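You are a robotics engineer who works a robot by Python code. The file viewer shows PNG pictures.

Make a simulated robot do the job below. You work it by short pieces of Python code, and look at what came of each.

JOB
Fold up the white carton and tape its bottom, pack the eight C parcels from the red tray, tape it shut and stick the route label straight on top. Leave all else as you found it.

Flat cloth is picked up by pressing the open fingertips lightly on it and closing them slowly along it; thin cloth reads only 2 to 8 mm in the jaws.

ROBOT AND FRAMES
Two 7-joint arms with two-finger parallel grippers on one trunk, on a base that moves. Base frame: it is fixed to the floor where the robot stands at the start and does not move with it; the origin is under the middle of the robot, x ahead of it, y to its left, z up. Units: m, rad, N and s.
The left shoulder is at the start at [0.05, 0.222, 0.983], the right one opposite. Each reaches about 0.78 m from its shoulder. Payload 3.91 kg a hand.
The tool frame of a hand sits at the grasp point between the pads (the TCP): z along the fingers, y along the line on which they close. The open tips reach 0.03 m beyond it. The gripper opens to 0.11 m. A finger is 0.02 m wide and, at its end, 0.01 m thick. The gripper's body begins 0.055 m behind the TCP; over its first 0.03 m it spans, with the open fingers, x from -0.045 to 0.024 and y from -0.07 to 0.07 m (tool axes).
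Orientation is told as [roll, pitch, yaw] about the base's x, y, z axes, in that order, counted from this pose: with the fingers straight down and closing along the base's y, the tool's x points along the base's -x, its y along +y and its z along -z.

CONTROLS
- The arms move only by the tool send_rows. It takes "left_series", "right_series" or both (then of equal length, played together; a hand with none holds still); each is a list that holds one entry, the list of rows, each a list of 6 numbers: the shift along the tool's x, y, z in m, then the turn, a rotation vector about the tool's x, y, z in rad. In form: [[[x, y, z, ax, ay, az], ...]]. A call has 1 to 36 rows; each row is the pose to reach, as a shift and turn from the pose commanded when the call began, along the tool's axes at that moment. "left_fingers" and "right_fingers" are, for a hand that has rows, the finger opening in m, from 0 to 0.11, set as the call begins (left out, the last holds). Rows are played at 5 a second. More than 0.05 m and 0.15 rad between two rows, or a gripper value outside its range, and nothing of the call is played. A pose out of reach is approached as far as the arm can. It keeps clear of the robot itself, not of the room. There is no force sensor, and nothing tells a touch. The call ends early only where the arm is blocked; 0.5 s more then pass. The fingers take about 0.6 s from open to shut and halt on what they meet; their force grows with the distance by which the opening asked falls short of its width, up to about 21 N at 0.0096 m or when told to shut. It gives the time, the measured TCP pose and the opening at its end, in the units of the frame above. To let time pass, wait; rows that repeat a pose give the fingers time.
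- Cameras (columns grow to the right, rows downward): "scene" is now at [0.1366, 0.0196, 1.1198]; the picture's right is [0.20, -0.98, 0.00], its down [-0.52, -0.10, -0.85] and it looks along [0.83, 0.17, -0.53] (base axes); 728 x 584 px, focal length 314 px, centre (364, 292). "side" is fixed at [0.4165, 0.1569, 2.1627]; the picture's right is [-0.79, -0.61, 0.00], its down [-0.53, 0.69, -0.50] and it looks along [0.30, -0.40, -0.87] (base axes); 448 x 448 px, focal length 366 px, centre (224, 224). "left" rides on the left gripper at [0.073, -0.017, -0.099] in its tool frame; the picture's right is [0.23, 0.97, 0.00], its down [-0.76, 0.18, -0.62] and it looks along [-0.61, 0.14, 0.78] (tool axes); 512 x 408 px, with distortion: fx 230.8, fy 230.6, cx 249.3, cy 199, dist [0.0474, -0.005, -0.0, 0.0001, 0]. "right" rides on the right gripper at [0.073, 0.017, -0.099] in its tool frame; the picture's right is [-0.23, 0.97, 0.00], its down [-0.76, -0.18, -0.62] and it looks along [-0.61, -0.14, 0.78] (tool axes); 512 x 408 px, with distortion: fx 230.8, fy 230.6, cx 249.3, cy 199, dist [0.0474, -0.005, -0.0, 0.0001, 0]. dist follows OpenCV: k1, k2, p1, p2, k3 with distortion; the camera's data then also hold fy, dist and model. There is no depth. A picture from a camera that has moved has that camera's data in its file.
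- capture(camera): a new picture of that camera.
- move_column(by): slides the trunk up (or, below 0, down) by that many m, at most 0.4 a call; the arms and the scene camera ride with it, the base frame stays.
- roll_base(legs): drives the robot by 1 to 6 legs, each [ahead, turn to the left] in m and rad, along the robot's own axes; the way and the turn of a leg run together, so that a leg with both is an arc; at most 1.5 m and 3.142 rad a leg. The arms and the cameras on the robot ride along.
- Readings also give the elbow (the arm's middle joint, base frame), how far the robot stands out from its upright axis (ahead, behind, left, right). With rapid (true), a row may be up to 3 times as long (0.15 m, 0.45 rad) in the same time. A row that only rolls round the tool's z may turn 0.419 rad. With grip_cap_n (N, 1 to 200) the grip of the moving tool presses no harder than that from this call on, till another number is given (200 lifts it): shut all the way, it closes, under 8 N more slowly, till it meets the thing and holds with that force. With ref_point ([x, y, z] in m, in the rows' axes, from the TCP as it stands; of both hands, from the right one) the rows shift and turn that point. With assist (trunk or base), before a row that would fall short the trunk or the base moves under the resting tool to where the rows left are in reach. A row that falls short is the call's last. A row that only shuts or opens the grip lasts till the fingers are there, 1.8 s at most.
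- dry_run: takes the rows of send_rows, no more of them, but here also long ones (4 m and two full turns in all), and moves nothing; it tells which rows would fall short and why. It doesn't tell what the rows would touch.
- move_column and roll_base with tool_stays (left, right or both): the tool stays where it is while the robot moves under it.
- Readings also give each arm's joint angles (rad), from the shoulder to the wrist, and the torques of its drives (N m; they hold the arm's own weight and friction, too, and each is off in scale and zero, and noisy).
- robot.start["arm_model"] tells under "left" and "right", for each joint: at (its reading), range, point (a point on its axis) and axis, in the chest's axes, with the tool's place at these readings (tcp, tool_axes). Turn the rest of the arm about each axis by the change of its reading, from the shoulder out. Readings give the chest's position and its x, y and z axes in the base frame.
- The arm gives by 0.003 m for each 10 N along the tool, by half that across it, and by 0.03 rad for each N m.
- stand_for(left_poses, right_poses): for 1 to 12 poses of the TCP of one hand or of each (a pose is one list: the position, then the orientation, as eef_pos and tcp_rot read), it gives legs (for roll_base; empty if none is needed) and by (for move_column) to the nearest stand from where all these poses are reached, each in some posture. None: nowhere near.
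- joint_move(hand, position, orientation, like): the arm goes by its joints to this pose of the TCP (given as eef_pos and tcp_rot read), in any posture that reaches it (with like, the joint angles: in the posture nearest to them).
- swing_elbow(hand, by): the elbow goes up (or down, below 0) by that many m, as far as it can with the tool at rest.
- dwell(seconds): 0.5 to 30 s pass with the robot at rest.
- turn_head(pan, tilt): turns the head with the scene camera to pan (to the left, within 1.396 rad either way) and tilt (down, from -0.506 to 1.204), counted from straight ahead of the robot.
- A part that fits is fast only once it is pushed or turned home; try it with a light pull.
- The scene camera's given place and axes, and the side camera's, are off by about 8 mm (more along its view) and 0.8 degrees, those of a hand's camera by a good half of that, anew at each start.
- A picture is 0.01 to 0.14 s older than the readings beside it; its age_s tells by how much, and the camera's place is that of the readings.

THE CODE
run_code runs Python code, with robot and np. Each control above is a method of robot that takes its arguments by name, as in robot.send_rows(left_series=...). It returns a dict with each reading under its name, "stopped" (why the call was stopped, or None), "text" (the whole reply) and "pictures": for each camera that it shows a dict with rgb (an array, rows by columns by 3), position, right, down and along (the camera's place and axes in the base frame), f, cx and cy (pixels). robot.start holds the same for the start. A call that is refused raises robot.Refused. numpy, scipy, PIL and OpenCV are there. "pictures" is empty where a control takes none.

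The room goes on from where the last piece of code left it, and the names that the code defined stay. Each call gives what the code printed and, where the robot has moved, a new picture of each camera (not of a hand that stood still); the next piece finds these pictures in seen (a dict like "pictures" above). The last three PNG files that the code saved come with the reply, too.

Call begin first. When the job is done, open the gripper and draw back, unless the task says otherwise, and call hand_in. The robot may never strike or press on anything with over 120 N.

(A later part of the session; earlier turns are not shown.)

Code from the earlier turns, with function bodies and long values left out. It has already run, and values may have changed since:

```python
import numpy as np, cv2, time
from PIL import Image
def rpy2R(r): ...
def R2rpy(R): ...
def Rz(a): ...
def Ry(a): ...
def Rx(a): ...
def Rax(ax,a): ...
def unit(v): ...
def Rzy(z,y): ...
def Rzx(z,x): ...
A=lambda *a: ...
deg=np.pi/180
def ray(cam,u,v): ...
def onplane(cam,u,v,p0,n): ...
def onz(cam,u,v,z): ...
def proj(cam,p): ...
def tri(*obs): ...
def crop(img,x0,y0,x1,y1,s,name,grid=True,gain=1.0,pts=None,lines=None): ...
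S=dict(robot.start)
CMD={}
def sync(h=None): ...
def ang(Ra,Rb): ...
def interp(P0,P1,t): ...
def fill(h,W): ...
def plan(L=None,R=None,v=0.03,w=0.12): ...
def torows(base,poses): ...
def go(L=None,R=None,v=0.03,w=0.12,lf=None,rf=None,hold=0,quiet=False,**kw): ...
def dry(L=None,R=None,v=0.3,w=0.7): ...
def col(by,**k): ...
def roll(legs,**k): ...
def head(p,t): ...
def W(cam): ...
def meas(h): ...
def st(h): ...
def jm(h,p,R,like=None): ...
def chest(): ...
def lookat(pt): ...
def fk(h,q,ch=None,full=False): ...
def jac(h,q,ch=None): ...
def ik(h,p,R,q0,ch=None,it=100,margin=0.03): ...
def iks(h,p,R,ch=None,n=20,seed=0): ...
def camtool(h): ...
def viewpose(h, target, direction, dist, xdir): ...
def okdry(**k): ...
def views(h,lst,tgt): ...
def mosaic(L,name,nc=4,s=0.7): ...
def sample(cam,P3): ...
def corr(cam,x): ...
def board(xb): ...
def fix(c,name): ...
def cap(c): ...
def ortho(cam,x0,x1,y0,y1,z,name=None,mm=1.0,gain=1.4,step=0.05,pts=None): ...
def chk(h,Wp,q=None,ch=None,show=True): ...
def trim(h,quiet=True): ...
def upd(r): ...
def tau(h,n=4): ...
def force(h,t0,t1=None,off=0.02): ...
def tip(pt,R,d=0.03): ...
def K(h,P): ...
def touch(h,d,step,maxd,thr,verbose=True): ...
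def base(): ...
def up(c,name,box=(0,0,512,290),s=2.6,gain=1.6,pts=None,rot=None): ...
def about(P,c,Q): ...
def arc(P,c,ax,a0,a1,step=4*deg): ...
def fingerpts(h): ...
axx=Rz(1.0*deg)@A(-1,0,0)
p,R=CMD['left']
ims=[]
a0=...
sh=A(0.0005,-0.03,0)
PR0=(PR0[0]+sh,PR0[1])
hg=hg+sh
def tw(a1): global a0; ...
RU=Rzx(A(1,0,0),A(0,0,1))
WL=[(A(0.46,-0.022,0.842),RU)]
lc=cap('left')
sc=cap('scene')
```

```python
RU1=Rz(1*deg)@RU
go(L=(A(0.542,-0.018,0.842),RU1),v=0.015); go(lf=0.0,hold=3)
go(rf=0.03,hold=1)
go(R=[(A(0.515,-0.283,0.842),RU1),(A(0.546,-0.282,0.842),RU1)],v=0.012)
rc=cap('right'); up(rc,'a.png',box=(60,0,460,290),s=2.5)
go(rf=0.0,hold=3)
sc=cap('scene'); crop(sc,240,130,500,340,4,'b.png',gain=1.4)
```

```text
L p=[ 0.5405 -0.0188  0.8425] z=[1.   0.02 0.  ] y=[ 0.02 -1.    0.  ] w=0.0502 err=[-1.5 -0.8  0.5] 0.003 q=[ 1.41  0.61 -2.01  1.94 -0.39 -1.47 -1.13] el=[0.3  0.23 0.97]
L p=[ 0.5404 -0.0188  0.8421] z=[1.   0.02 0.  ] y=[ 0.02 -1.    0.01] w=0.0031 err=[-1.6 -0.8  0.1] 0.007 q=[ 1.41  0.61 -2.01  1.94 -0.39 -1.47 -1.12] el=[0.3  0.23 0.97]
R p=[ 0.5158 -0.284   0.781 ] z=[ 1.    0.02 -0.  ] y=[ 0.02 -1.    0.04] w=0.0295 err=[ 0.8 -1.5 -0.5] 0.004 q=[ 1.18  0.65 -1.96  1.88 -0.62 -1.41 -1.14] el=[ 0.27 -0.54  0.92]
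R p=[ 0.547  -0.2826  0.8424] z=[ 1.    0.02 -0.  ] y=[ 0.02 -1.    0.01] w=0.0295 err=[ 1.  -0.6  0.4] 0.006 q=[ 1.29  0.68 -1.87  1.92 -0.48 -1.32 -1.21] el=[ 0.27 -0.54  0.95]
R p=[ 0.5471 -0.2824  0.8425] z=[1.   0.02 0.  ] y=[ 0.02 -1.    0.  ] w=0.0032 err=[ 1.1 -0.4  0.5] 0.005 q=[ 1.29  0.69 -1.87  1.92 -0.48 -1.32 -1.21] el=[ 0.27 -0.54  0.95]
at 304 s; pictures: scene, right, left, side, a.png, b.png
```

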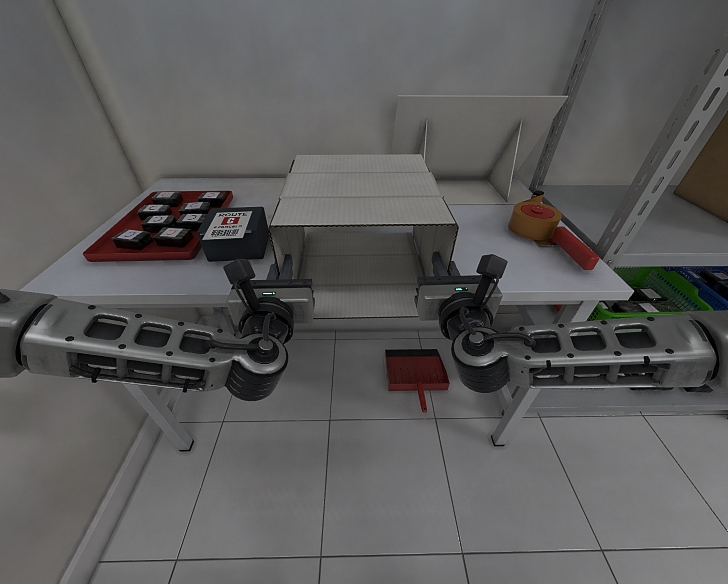

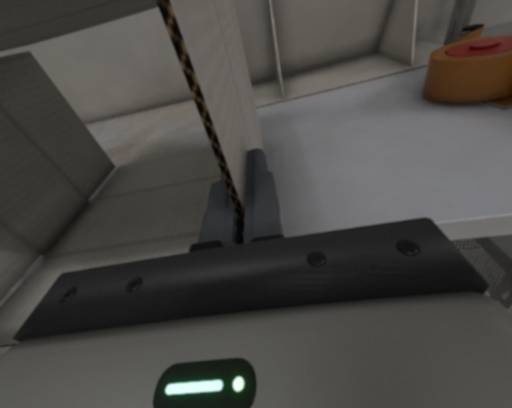

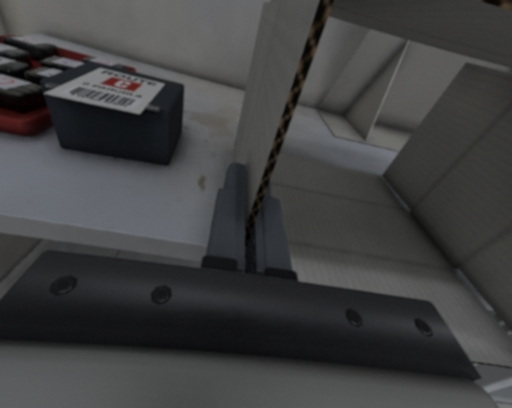

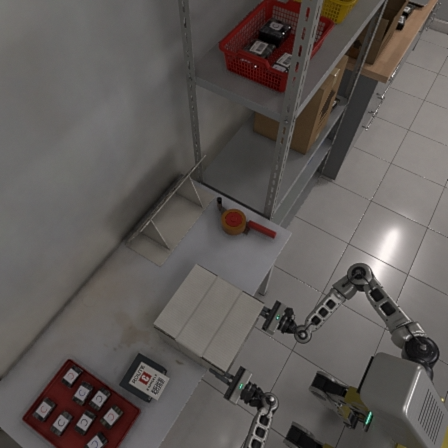

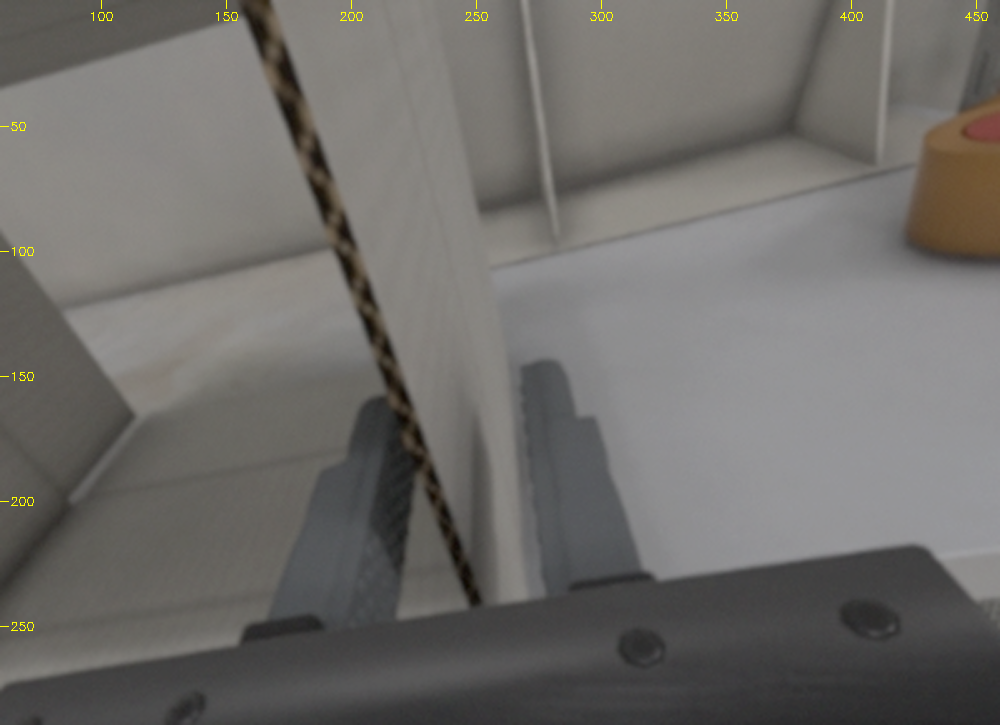

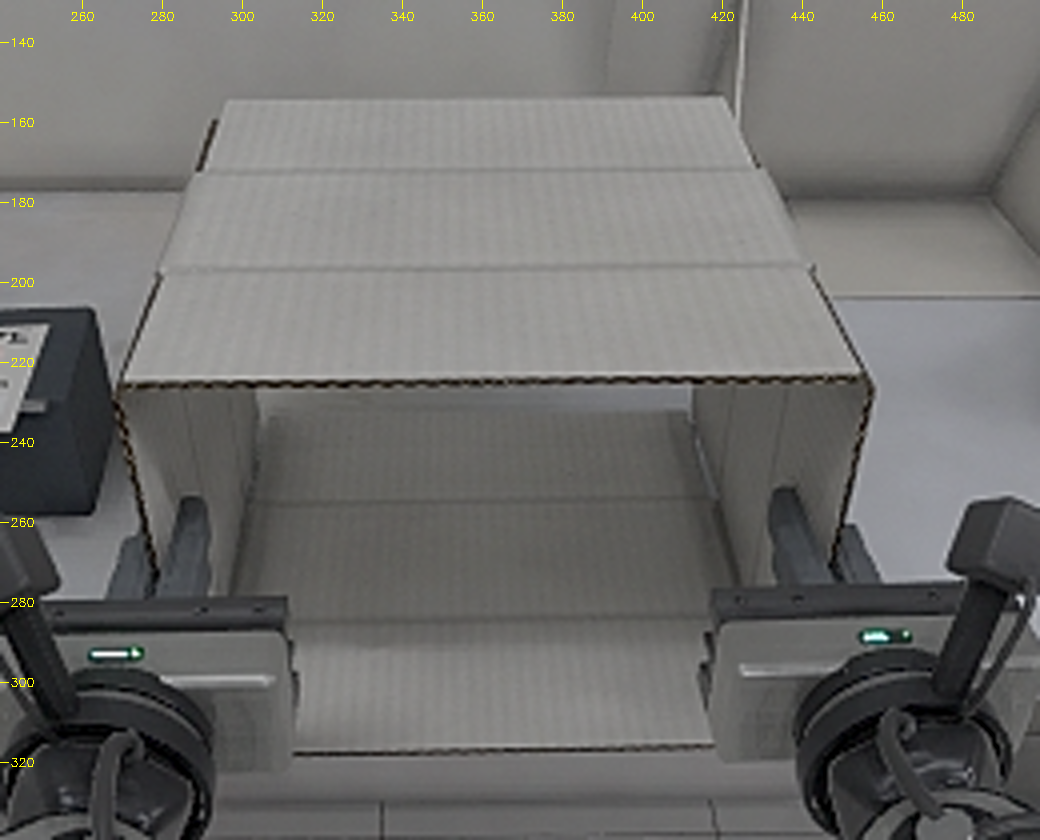

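```python
go(L=(CMD['left'][0]+A(0,0,0.02),None),R=(CMD['right'][0]+A(0,0,0.02),None),v=0.005,quiet=True)
def keep(fn,*a,**k):
    # run a trunk or base move and carry the commanded poses along with the chest
    c0=chest(); old=dict(CMD); r=fn(*a,**k); return r
col(0.205)
PLa,PRa=CMD['left'],CMD['right']; cen=(PLa[0]+PRa[0])/2; print(cen)
def both(T):
    return dict(L=[(t+Q@(PLa[0]-cen),Q@PLa[1]) for t,Q in T],R=[(t+Q@(PRa[0]-cen),Q@PRa[1]) for t,Q in T])
T=[(cen+A(-0.03,0,0)*a/90,Rz(-1*deg*a/90)@Ry(a*deg)) for a in range(5,91,5)]
B=both(T); print(dry(**B)); chk('left',B['L'][1::2]); chk('right',B['R'][1::2])
```

```text
chest [0.009, -0.1443, 1.224] [-0.467, 0.015]
[ 0.5441 -0.151   1.0652]
every row is in reach
True [ 0.538 -0.02   1.066] [ 1.51  0.66 -1.95  2.03 -0.11 -1.4  -1.25] [0.3  0.24 1.2 ]
True [ 0.535 -0.02   1.066] [ 1.57  0.68 -1.9   2.06  0.14 -1.34 -1.34] [0.29 0.25 1.22]
True [ 0.532 -0.02   1.067] [ 1.63  0.68 -1.86  2.04  0.41 -1.29 -1.45] [0.29 0.25 1.23]
True [ 0.53  -0.02   1.067] [ 1.69  0.68 -1.83  1.99  0.68 -1.26 -1.58] [0.29 0.25 1.25]
True [ 0.527 -0.02   1.067] [ 1.73  0.66 -1.8   1.91  0.94 -1.25 -1.72] [0.3  0.24 1.26]
True [ 0.524 -0.02   1.068] [ 1.75  0.63 -1.77  1.81  1.18 -1.28 -1.87] [0.3  0.23 1.27]
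True [ 0.522 -0.02   1.068] [ 1.76  0.58 -1.75  1.68  1.4  -1.34 -2.01] [0.31 0.22 1.27]
True [ 0.519 -0.02   1.068] [ 1.75  0.53 -1.73  1.53  1.57 -1.43 -2.14] [0.31 0.21 1.27]
True [ 0.516 -0.02   1.068] [ 1.74  0.46 -1.72  1.37  1.72 -1.55 -2.26] [0.32 0.19 1.27]
True [ 0.543 -0.282  1.065] [ 1.4   0.72 -1.83  2.02 -0.17 -1.29 -1.34] [ 0.27 -0.55  1.18]
True [ 0.54  -0.282  1.064] [ 1.47  0.73 -1.79  2.04  0.1  -1.25 -1.44] [ 0.28 -0.55  1.2 ]
True [ 0.536 -0.282  1.064] [ 1.54  0.73 -1.76  2.03  0.38 -1.23 -1.55] [ 0.28 -0.55  1.21]
True [ 0.532 -0.282  1.063] [ 1.6   0.72 -1.73  1.98  0.65 -1.22 -1.66] [ 0.28 -0.55  1.23]
True [ 0.528 -0.282  1.063] [ 1.64  0.7  -1.71  1.91  0.92 -1.23 -1.79] [ 0.28 -0.55  1.24]
True [ 0.524 -0.282  1.063] [ 1.67  0.66 -1.69  1.81  1.15 -1.28 -1.92] [ 0.29 -0.54  1.25]
True [ 0.52  -0.282  1.063] [ 1.69  0.62 -1.67  1.69  1.36 -1.34 -2.04] [ 0.3  -0.53  1.25]
True [ 0.516 -0.282  1.062] [ 1.69  0.57 -1.65  1.55  1.54 -1.44 -2.15] [ 0.3  -0.51  1.25]
True [ 0.512 -0.282  1.062] [ 1.68  0.5  -1.64  1.39  1.68 -1.55 -2.25] [ 0.31 -0.5   1.25]
at 308 s; pictures: scene, right, left, side
```

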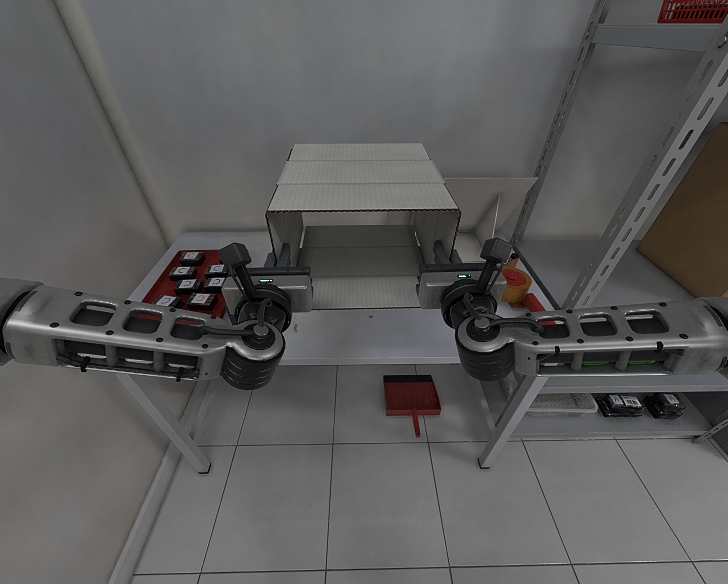

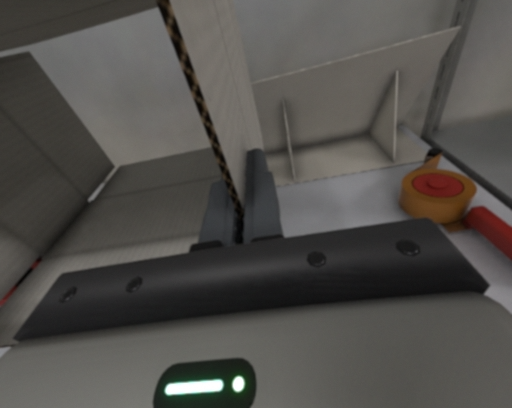

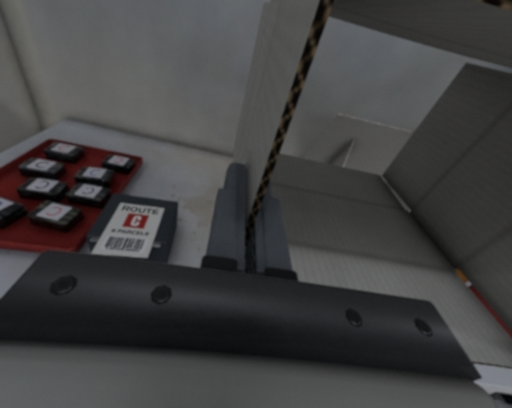

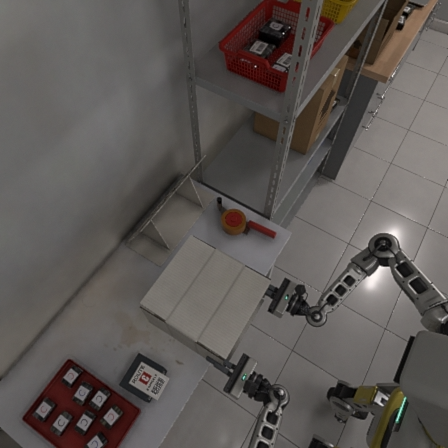

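```python
go(**B,w=0.07)
p1,p2=CMD['left'][0],CMD['right'][0]
go(L=(p1+A(-0.06,0,0),None),R=(p2+A(-0.06,0,0),None),v=0.012,quiet=True)
b=base(); roll([[0.31-b[0],0]]); print(base()); print(st('left')); print(st('right'))
head(0,0.9)
```

```text
L p=[ 0.5174 -0.0194  1.0701] z=[ 0.01  0.02 -1.  ] y=[-0.02 -1.   -0.02] w=0.0031 err=[0.9 0.2 2. ] 0.006 q=[ 1.69  0.47 -1.65  1.37  1.66 -1.57 -2.25] el=[0.32 0.19 1.26]
R p=[ 0.5117 -0.2829  1.065 ] z=[-0.    0.03 -1.  ] y=[-0.01 -1.   -0.03] w=0.0032 err=[-0.1 -0.4  2.6] 0.004 q=[ 1.63  0.51 -1.59  1.39  1.64 -1.57 -2.26] el=[ 0.31 -0.49  1.25]
base [0.3198, -0.1197, 0.077] [0.559, 0.293, 0.434, 0.443]
[ 0.3081 -0.1471 -0.0103]
L p=[ 0.7709 -0.0198  1.0678] z=[ 0.    0.01 -1.  ] y=[-0.01 -1.   -0.01] w=0.0031 err=[0. 0. 0.] 0.000 q=[ 1.69  0.6  -1.63  1.69  1.66 -1.57 -2.06] el=[0.62 0.22 1.26]
R p=[ 0.7663 -0.285   1.063 ] z=[-0.    0.03 -1.  ] y=[-0.01 -1.   -0.03] w=0.0032 err=[0. 0. 0.] 0.000 q=[ 1.63  0.64 -1.57  1.7   1.64 -1.58 -2.07] el=[ 0.61 -0.53  1.25]
at 321 s; pictures: scene, right, left, side
```

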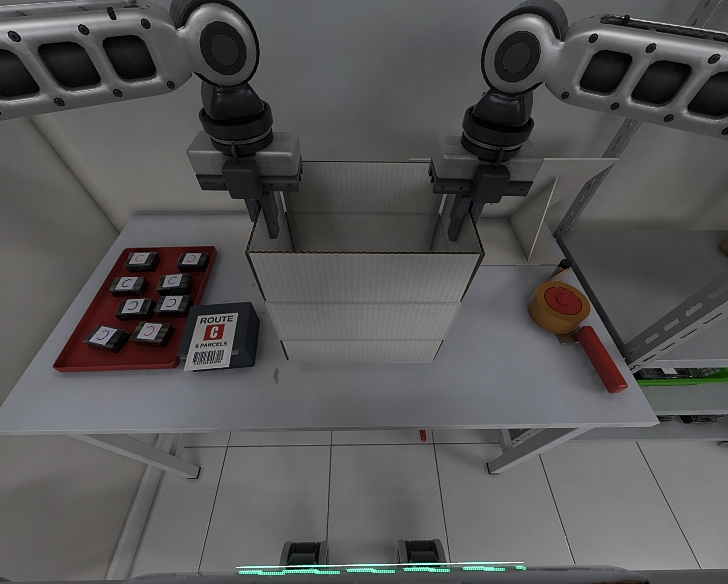

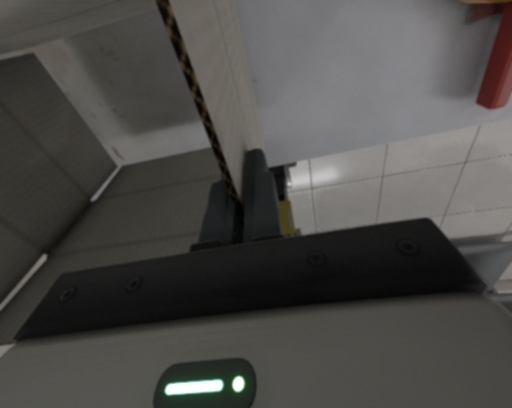

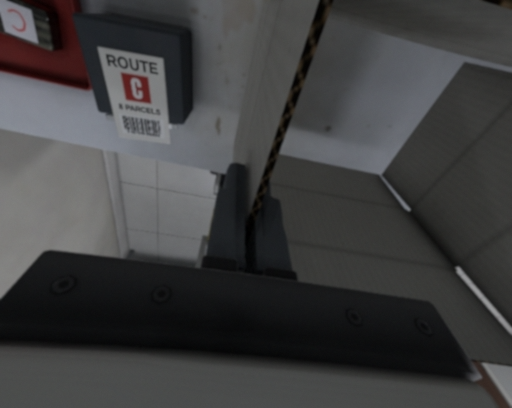

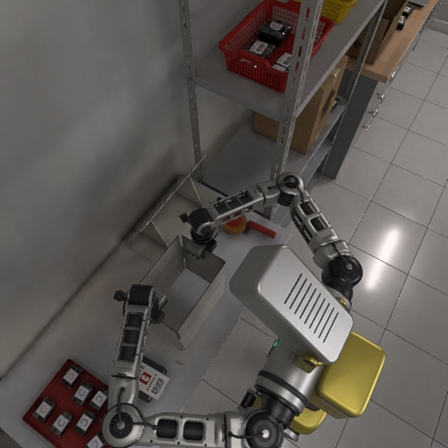

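```python
def mv(dl=None,dr=None,**k):
    a={}
    if dl is not None: a['L']=(CMD['left'][0]+np.array(dl,float),None)
    if dr is not None: a['R']=(CMD['right'][0]+np.array(dr,float),None)
    return go(**a,**k)
mv(A(0,0,-0.052),A(0,0,-0.05),v=0.01)
tl=tau('left',2); tr=tau('right',2)
for i in range(8):
    mv(A(0,0,-0.002),A(0,0,-0.002),quiet=True); Fl,Fr=force('left',tl),force('right',tr)
    print(meas('left')[0],meas('right')[0],np.round(Fl,1),np.round(Fr,1))
    if Fl[2]+Fr[2]<-3: break
go(lf=0.07,rf=0.07,hold=5)
sc=cap('scene'); crop(sc,200,130,520,420,3.5,'a.png',gain=1.4)
```

```text
L p=[ 0.7684 -0.0194  1.0157] z=[ 0.01  0.01 -1.  ] y=[-0.01 -1.   -0.01] w=0.0031 err=[-2.5  0.4 -0.1] 0.003 q=[ 1.59  0.6  -1.67  1.7   1.57 -1.49 -2.05] el=[0.62 0.23 1.23]
R p=[ 0.7657 -0.2837  1.0137] z=[-0.    0.03 -1.  ] y=[-0.01 -1.   -0.03] w=0.0032 err=[-0.6  1.3  0.7] 0.004 q=[ 1.53  0.64 -1.61  1.7   1.55 -1.49 -2.07] el=[ 0.61 -0.53  1.22]
[ 0.7684 -0.0191  1.0146] [ 0.7657 -0.2851  1.0118] [-0.  -0.4 -0.4] [ 0.5  1.  -1.2]
[ 0.7691 -0.0204  1.0127] [ 0.7658 -0.2846  1.0105] [-0.1 -1.6 -0.8] [-0.   1.7 -0.5]
[ 0.7684 -0.0204  1.0098] [ 0.7664 -0.2858  1.0073] [-0.1 -1.7 -0. ] [ 0.1  1.9 -0.7]
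[ 0.7684 -0.0188  1.0099] [ 0.7669 -0.2848  1.0061] [-0.3 -0.7  0.1] [-0.1  1.3 -1.2]
[ 0.7675 -0.0194  1.0081] [ 0.7647 -0.2846  1.0053] [ 0.3 -1.8 -4.6] [-0.1  0.7 -4. ]
L p=[ 0.7698 -0.0194  1.0063] z=[ 0.    0.01 -1.  ] y=[-0.01 -1.   -0.01] w=0.0700 err=[-1.1  0.4  0.5] 0.004 q=[ 1.57  0.6  -1.68  1.69  1.55 -1.48 -2.06] el=[0.62 0.23 1.23]
R p=[ 0.7648 -0.2839  1.0023] z=[-0.    0.04 -1.  ] y=[-0.01 -1.   -0.04] w=0.0700 err=[-1.5  1.1 -0.7] 0.007 q=[ 1.51  0.64 -1.61  1.7   1.53 -1.47 -2.07] el=[ 0.61 -0.53  1.21]
at 331 s; pictures: scene, right, left, side, a.png
```

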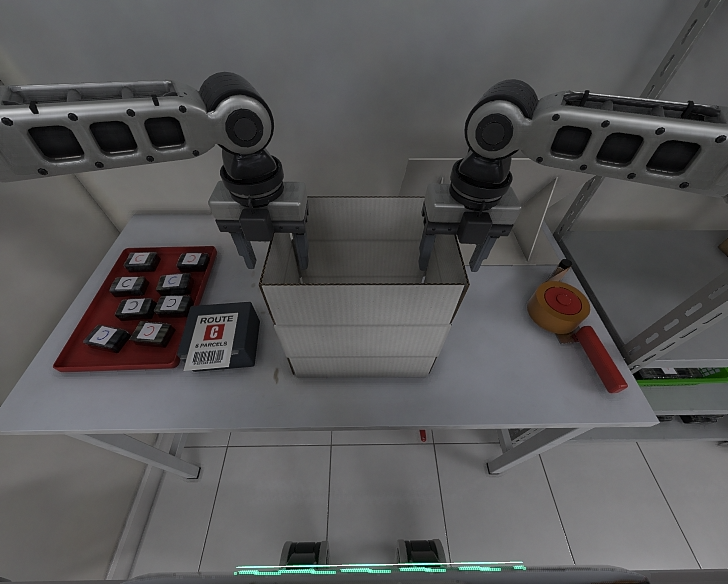

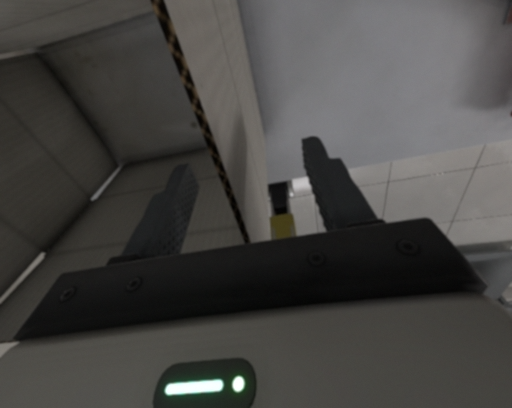

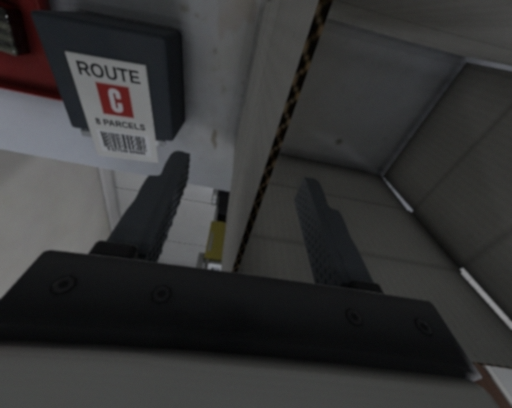

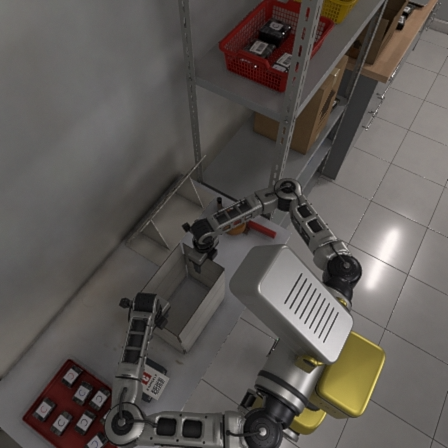

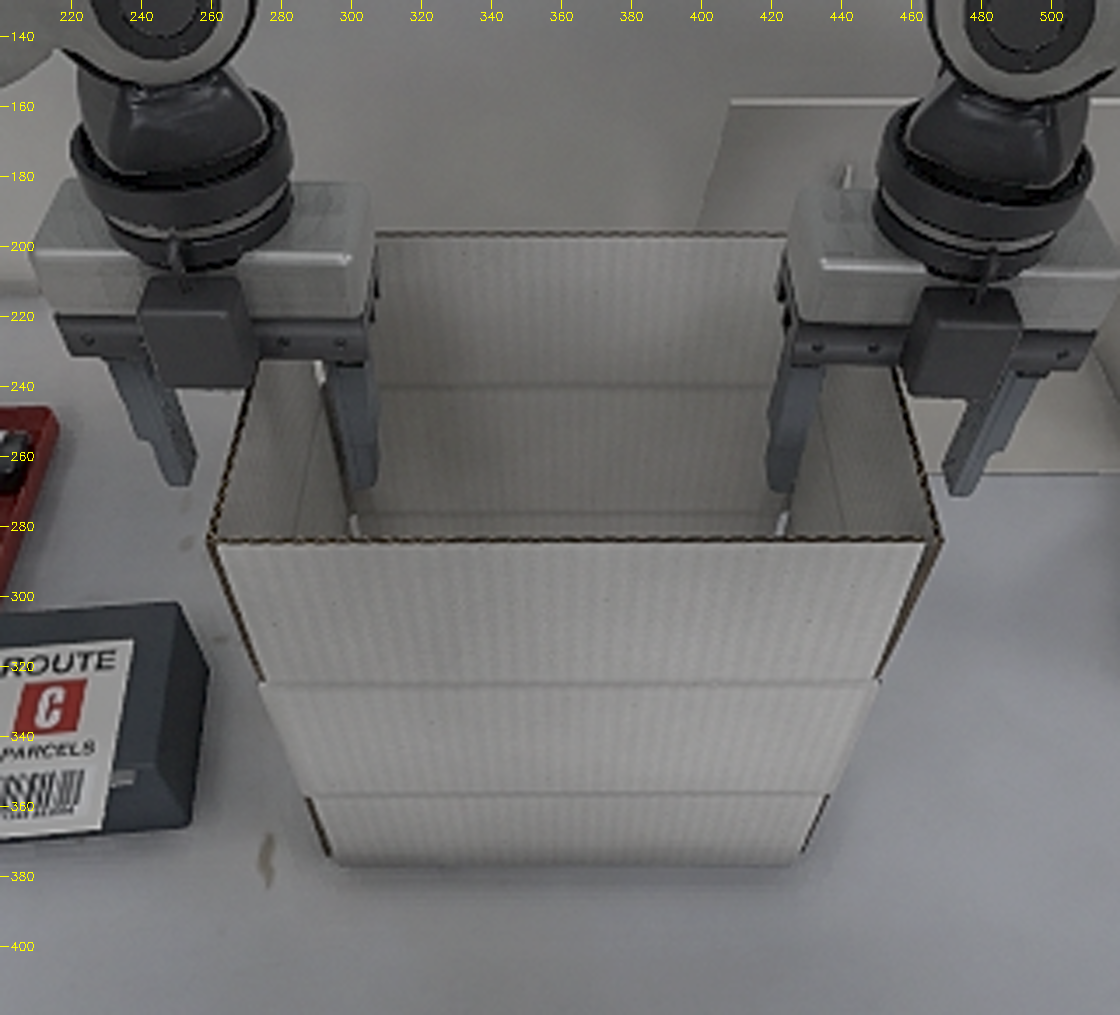

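```python
mv(A(0,0,0.085),A(0,0,0.085),v=0.02,quiet=True)
def poker(inw,tilt):
    inw=unit(inw); z=inw*np.sin(tilt)+A(0,0,-np.cos(tilt)); return Rzx(z,-inw)
RpL=poker(A(0,-1,0),25*deg); RpR=poker(A(0,1,0),25*deg)
WL=[tip(A(0.768,0.03,1.07),RpL)]; WR=[tip(A(0.768,-0.335,1.07),RpR)]
if okdry(L=WL,R=WR): go(L=WL,R=WR,lf=0,rf=0)
sc=cap('scene'); lc=cap('left'); rc=cap('right')
crop(sc,240,170,490,390,4.5,'a.png',gain=1.4); up(lc,'b.png'); up(rc,'c.png')
```

```text
L p=[0.7663 0.0437 1.0982] z=[-0.   -0.42 -0.91] y=[ 1.  0. -0.] w=0.0000 err=[-1.7  1.   1. ] 0.007 q=[ 1.66  0.98 -1.55  1.74  1.95 -1.35 -0.81] el=[0.55 0.31 1.24]
R p=[ 0.7664 -0.3489  1.0975] z=[ 0.    0.43 -0.9 ] y=[-1.  0. -0.] w=0.0000 err=[-1.6 -1.2  0.3] 0.004 q=[ 1.58  0.97 -1.46  1.71  1.92 -1.4  -0.85] el=[ 0.54 -0.61  1.23]
at 335 s; pictures: scene, right, left, side, a.png, b.png, c.png
```

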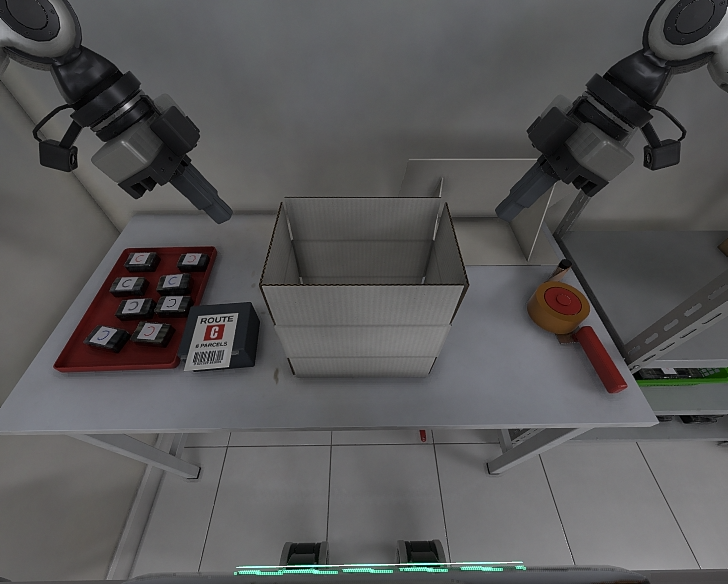

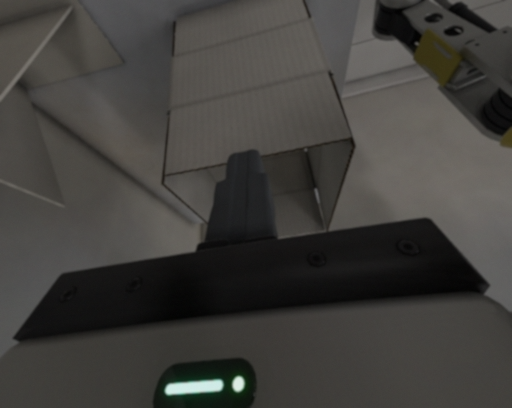

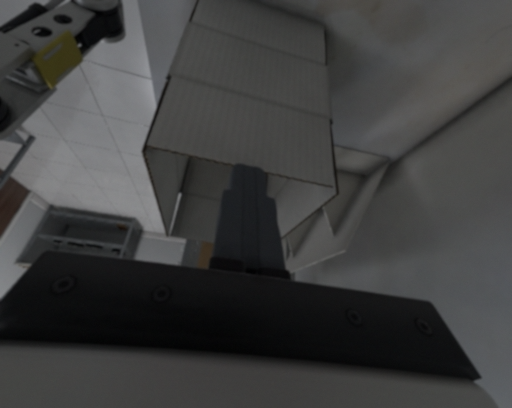

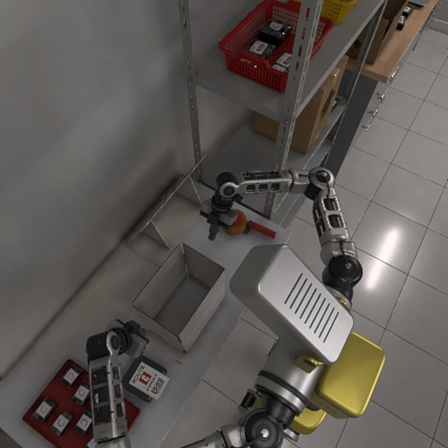

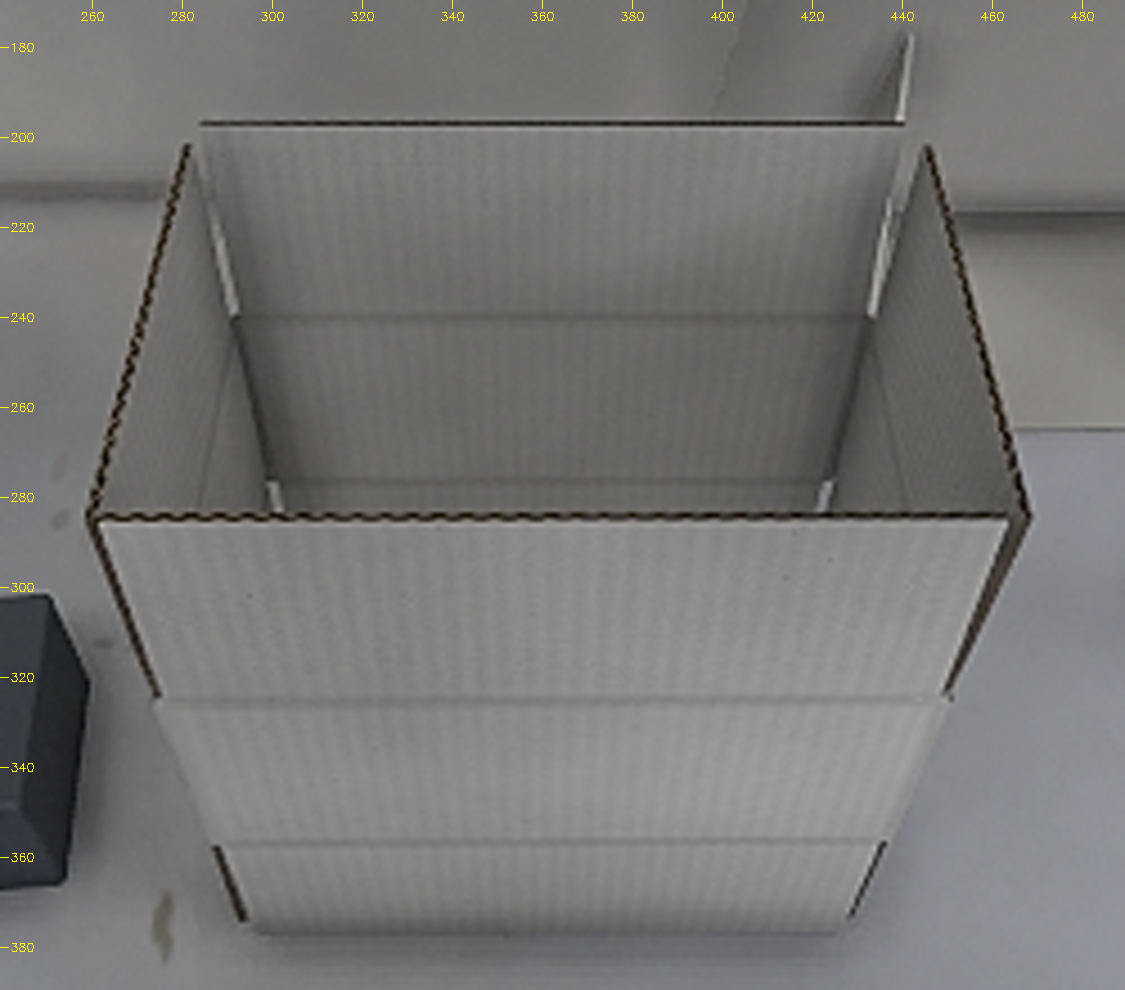

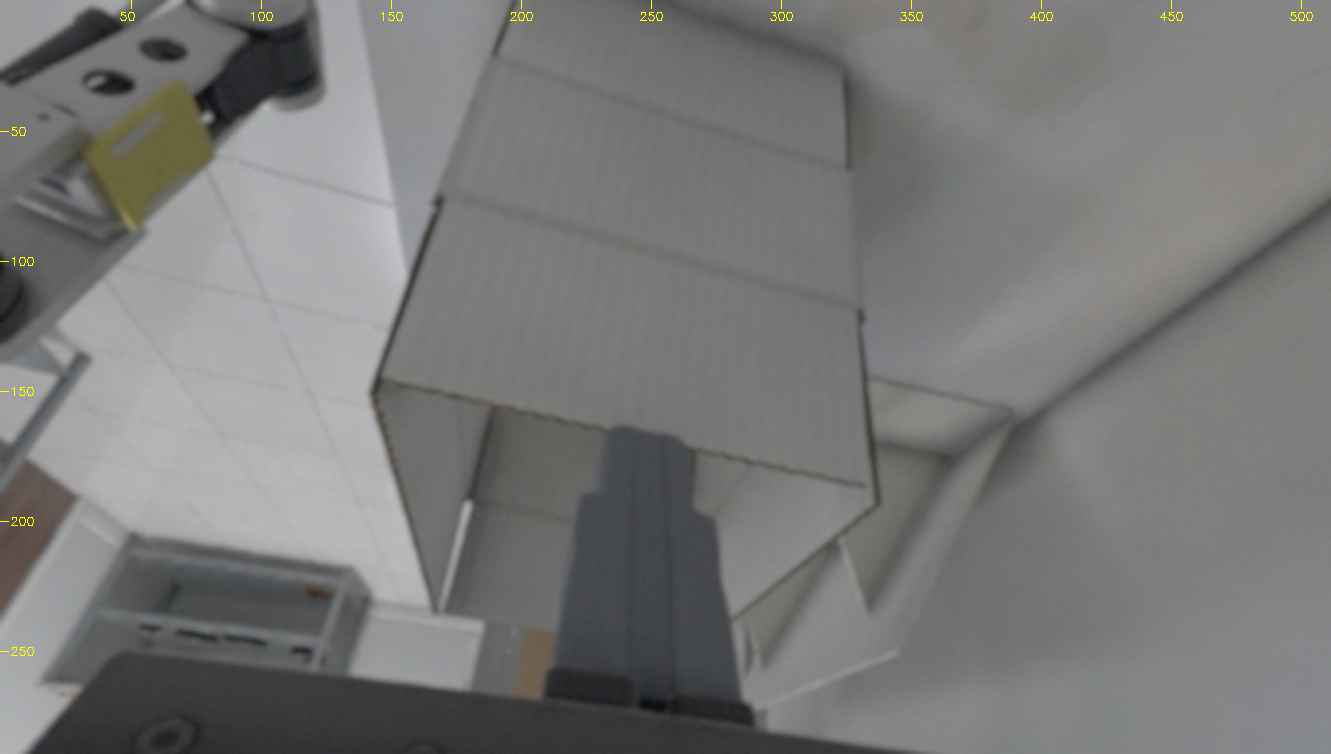

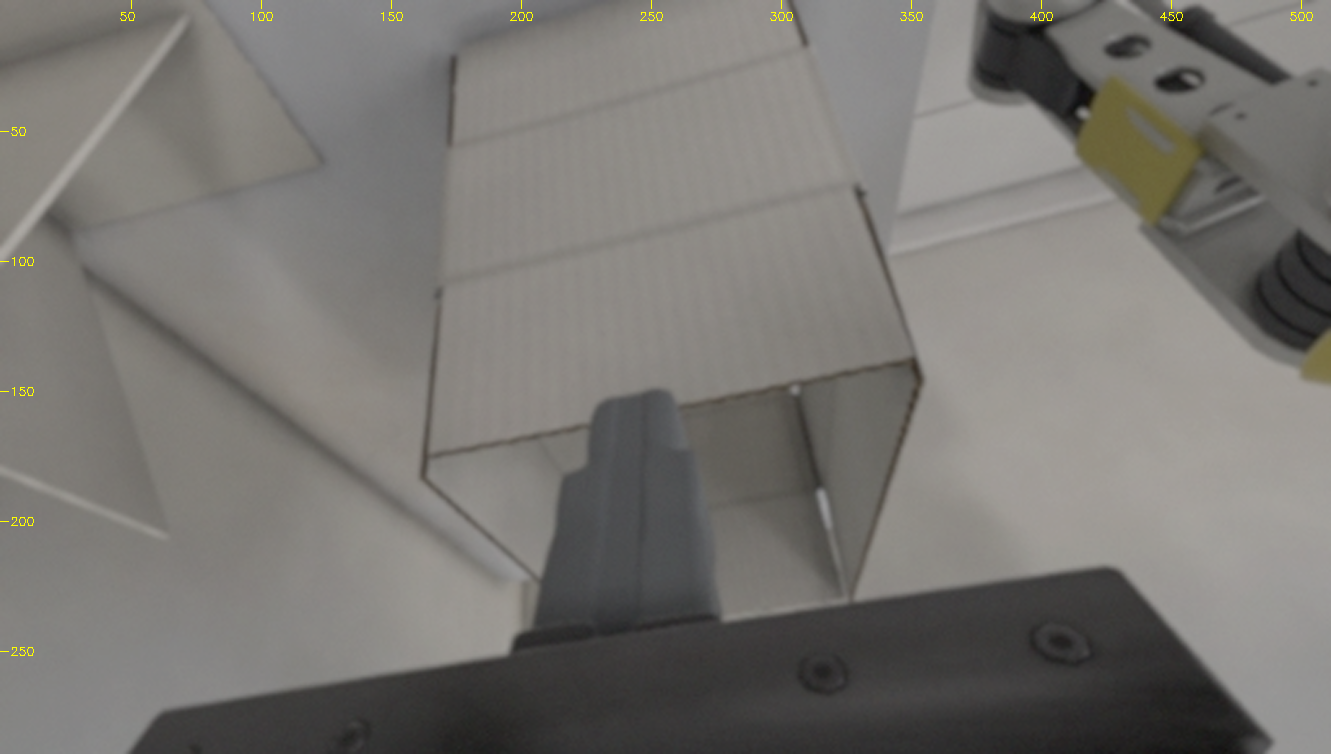

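```python
for n,o in dict(
 SLnear=((sc,259.7,284.5),(lc,146,146)), SLfar=((sc,281.5,202),(lc,332,186.5)),
 SRnear=((sc,468,284.5),(rc,351,137.5)), SRfar=((sc,445.5,202),(rc,164,175.5)),
 LNleft=((sc,262.5,284.5),(lc,143.5,151.5),(rc,327.5,231)), LNright=((sc,463.5,284),(rc,353.5,145),(lc,168.5,234.5)),
 LFleft=((sc,284,197),(lc,337.5,192.5)), LFright=((sc,440.5,197),(rc,162,183)),
 hNL=((sc,274.5,324.5),(lc,167.5,77)), hNR=((sc,450.5,324),(rc,331,73)), hFL=((sc,291.5,240),(lc,331,122)), hFR=((sc,433.5,240),(rc,168,113)),
 bNL=((sc,287.5,357.5),(lc,190,21)), bNR=((sc,436,356.5),(rc,309.5,17))).items(): print(n,*tri(*o))
```

```text
SLnear [ 0.6856 -0.0181  1.0288] [0.0002 0.0002]
SLfar [ 0.8603 -0.0209  1.0276] [0.0003 0.0003]
SRnear [ 0.6819 -0.2838  1.029 ] [0.0002 0.0002]
SRfar [ 0.8553 -0.2862  1.029 ] [0.0001 0.0001]
LNleft [ 0.6821 -0.0231  1.0323] [0.0005 0.0015 0.0017]
LNright [ 0.6809 -0.2765  1.0301] [0.0012 0.0024 0.0027]
LFleft [ 0.8682 -0.0245  1.0311] [0. 0.]
LFright [ 0.8622 -0.2786  1.0326] [0.001 0.001]
hNL [ 0.6818 -0.0183  0.94  ] [0.0004 0.0004]
hNR [ 0.6776 -0.28    0.9421] [0.0001 0.0001]
hFL [ 0.8655 -0.0212  0.9399] [0.0003 0.0003]
hFR [ 0.8584 -0.2831  0.9433] [0.0006 0.0006]
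bNL [ 0.6821 -0.0189  0.8336] [0.0007 0.0007]
bNR [ 0.6781 -0.2781  0.8365] [0.0004 0.0004]
at 335 s; pictures: none, as the robot has not moved
```

```python
BC=A(0.7708,-0.1507,0); BQ=Rz(-1.2*deg); ex,ey=BQ[:,0],BQ[:,1]; ez=A(0,0,1)
def foldpose(H,inw,phi,r,R,t=0.0015):
    d=inw*np.sin(phi)+ez*np.cos(phi); n=-inw*np.cos(phi)+ez*np.sin(phi)
    E=H+r*d+t*n
    # offset so that the lowest edge of the 20 mm tip (along tool x) is on the flap
    s=np.clip((R[:,0]@n)/0.15,-1,1)
    return tip(E+R[:,0]*0.01*s,R)
RpL=poker(-ey,25*deg); RpR=poker(ey,25*deg)
HL=BC+ey*0.131+ez*0.940; HR=BC-ey*0.131+ez*0.940
def shortfold(phis,r=0.072): return dict(L=[foldpose(HL,-ey,a*deg,r,RpL) for a in phis],R=[foldpose(HR,ey,a*deg,r,RpR) for a in phis])
print(dry(**shortfold([-15,0,30,60,90,120])))
go(**shortfold([-15]),v=0.02); trim('left'); trim('right')
tl=tau('left',2); tr=tau('right',2)
go(**shortfold(range(-10,46,5))); print(force('left',tl),force('right',tr))
sc=cap('scene'); crop(sc,200,120,530,390,3.5,'a.png',gain=1.4)
```

```text
every row is in reach
L p=[0.7726 0.0204 1.0321] z=[-0.01 -0.42 -0.91] y=[ 1.   -0.01 -0.  ] w=0.0000 err=[-1.8 -1.7 -0. ] 0.008 q=[ 1.52  0.91 -1.59  1.71  1.85 -1.21 -0.84] el=[0.56 0.3  1.22]
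R p=[ 0.7664 -0.3225  1.031 ] z=[ 0.    0.42 -0.91] y=[-1.    0.02  0.  ] w=0.0000 err=[-0.8  0.9 -1.1] 0.007 q=[ 1.47  0.93 -1.53  1.74  1.82 -1.23 -0.81] el=[ 0.55 -0.6   1.21]
L p=[ 0.7725 -0.0453  1.0189] z=[-0.01 -0.42 -0.91] y=[ 1.   -0.03  0.  ] w=0.0000 err=[-0.5  2.5  4. ] 0.007 q=[ 1.47  0.74 -1.6   1.69  1.76 -1.14 -0.7 ] el=[0.59 0.26 1.22]
R p=[ 0.7698 -0.2544  1.018 ] z=[ 0.01  0.42 -0.91] y=[-1.    0.03 -0.  ] w=0.0000 err=[ 1.1 -0.8  3.1] 0.005 q=[ 1.43  0.75 -1.54  1.72  1.72 -1.16 -0.64] el=[ 0.59 -0.56  1.21]
[ 0.8028 -3.0304 -2.3506] [ 0.2322  3.1046 -2.2407]
at 343 s; pictures: scene, right, left, side, a.png
```

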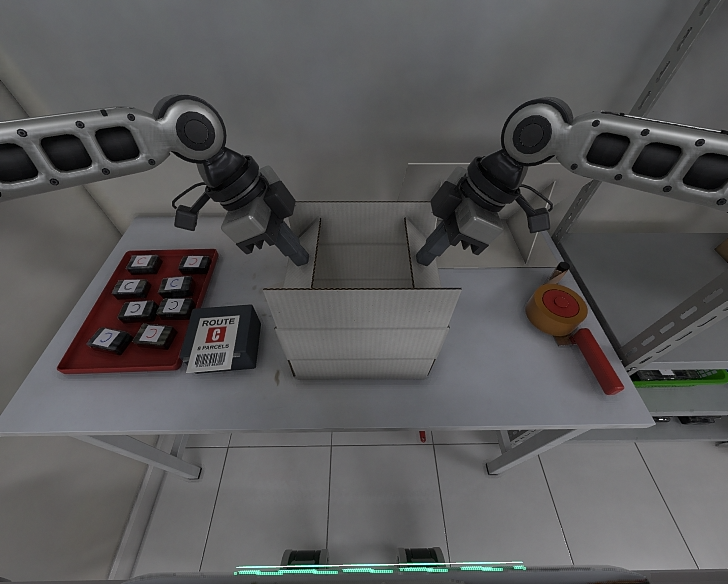

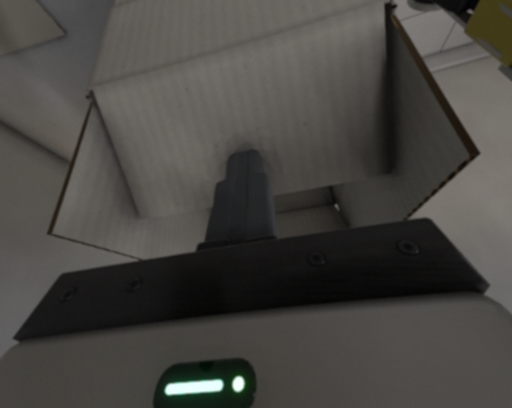

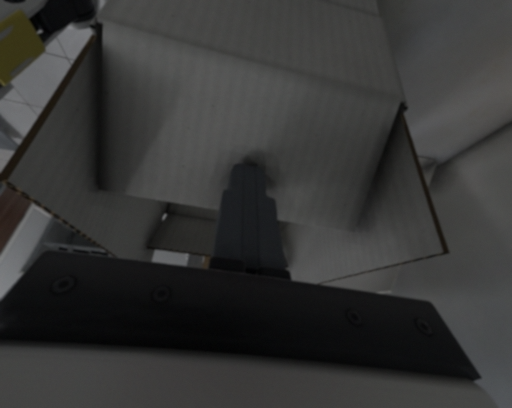

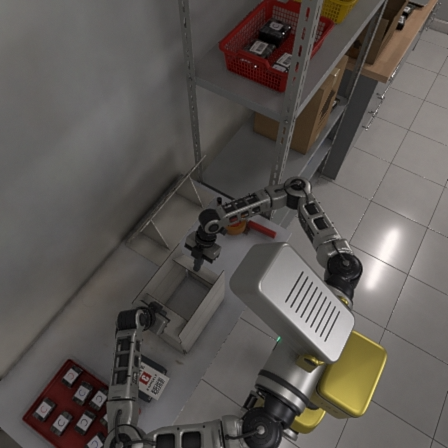

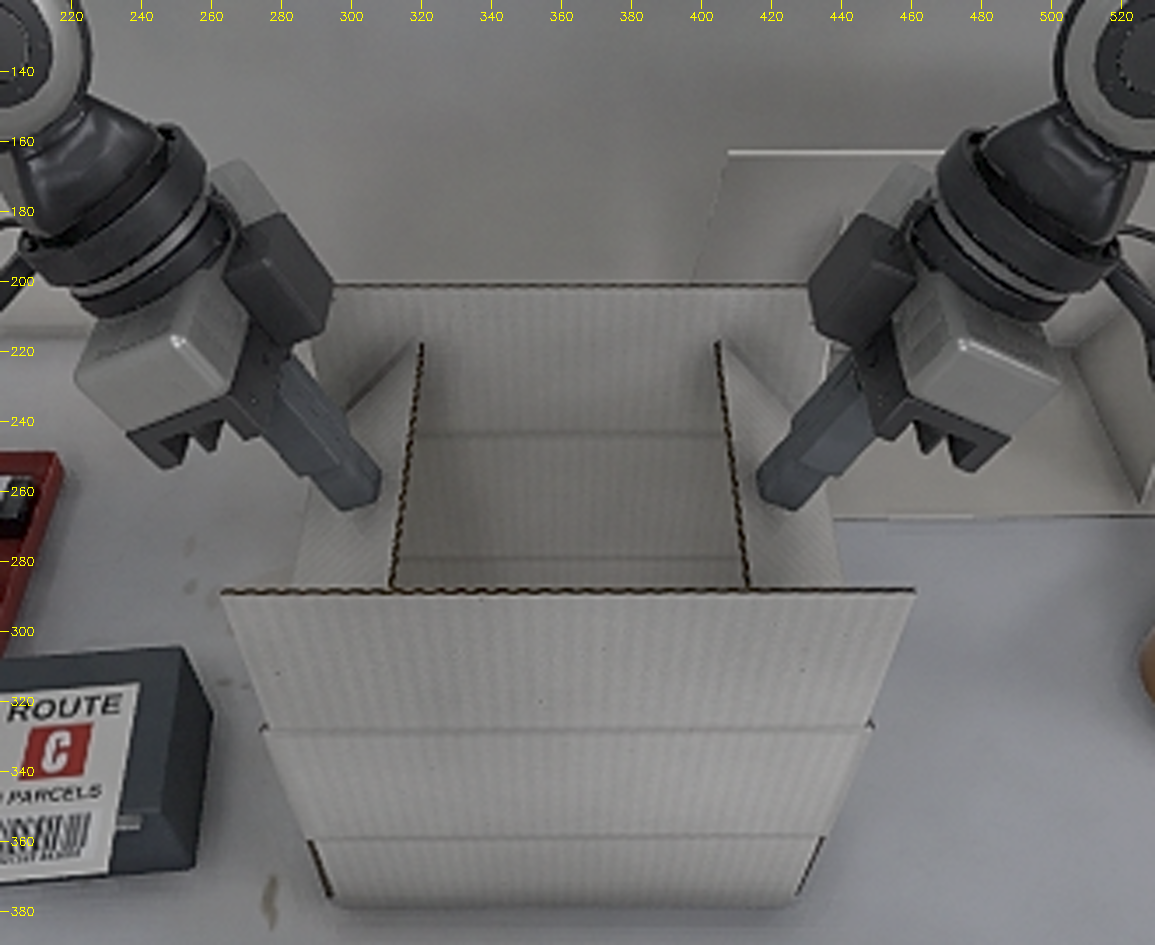

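```python
go(**shortfold(range(50,91,5))); print(force('left',tl),force('right',tr))
go(**shortfold(np.arange(94,113,3),r=0.07)); print(force('left',tl),force('right',tr))
sc=cap('scene'); a=crop(sc,240,160,490,390,3,None,gain=1.4)
go(**shortfold([100,85,70,55,40],r=0.065),v=0.01)
sc=cap('scene'); b=crop(sc,240,160,490,390,3,None,gain=1.4); Image.fromarray(np.hstack([a,b])).save('a.png')
```

```text
L p=[ 0.7717 -0.0874  0.975 ] z=[-0.01 -0.42 -0.91] y=[ 1.   -0.03  0.  ] w=0.0000 err=[-0.4  0.7  2.1] 0.008 q=[ 1.4   0.62 -1.63  1.64  1.67 -1.06 -0.64] el=[0.61 0.23 1.19]
R p=[ 0.7707 -0.2148  0.976 ] z=[ 0.01  0.42 -0.91] y=[-1.    0.02  0.  ] w=0.0000 err=[ 1.2 -1.5  3.1] 0.004 q=[ 1.36  0.62 -1.58  1.65  1.62 -1.08 -0.59] el=[ 0.61 -0.53  1.18]
[ 0.3478 -1.6942 -3.7296] [ 0.5571  1.9984 -2.8261]
L p=[ 0.7718 -0.0821  0.9489] z=[-0.01 -0.43 -0.9 ] y=[ 1.   -0.03  0.  ] w=0.0000 err=[-0.5 -0.5  2.3] 0.011 q=[ 1.34  0.62 -1.64  1.61  1.65 -1.02 -0.69] el=[0.61 0.23 1.18]
R p=[ 0.7704 -0.2176  0.9496] z=[ 0.01  0.43 -0.9 ] y=[-1.    0.02 -0.  ] w=0.0000 err=[1.  2.2 3. ] 0.008 q=[ 1.3   0.63 -1.59  1.62  1.6  -1.04 -0.63] el=[ 0.6  -0.53  1.17]
[ 0.3177  2.9698 -2.0491] [-0.1999 -2.4037 -2.4751]
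L p=[ 0.7727 -0.0369  1.0149] z=[-0.01 -0.42 -0.91] y=[ 1.   -0.03  0.  ] w=0.0000 err=[-0.4  1.7  1.2] 0.009 q=[ 1.47  0.76 -1.6   1.7   1.77 -1.14 -0.73] el=[0.59 0.26 1.21]
R p=[ 0.7696 -0.2621  1.0157] z=[ 0.01  0.42 -0.91] y=[-1.    0.03  0.  ] w=0.0000 err=[1.1 0.7 2. ] 0.004 q=[ 1.42  0.77 -1.53  1.72  1.72 -1.16 -0.66] el=[ 0.58 -0.56  1.21]
at 350 s; pictures: scene, right, left, side, a.png
```

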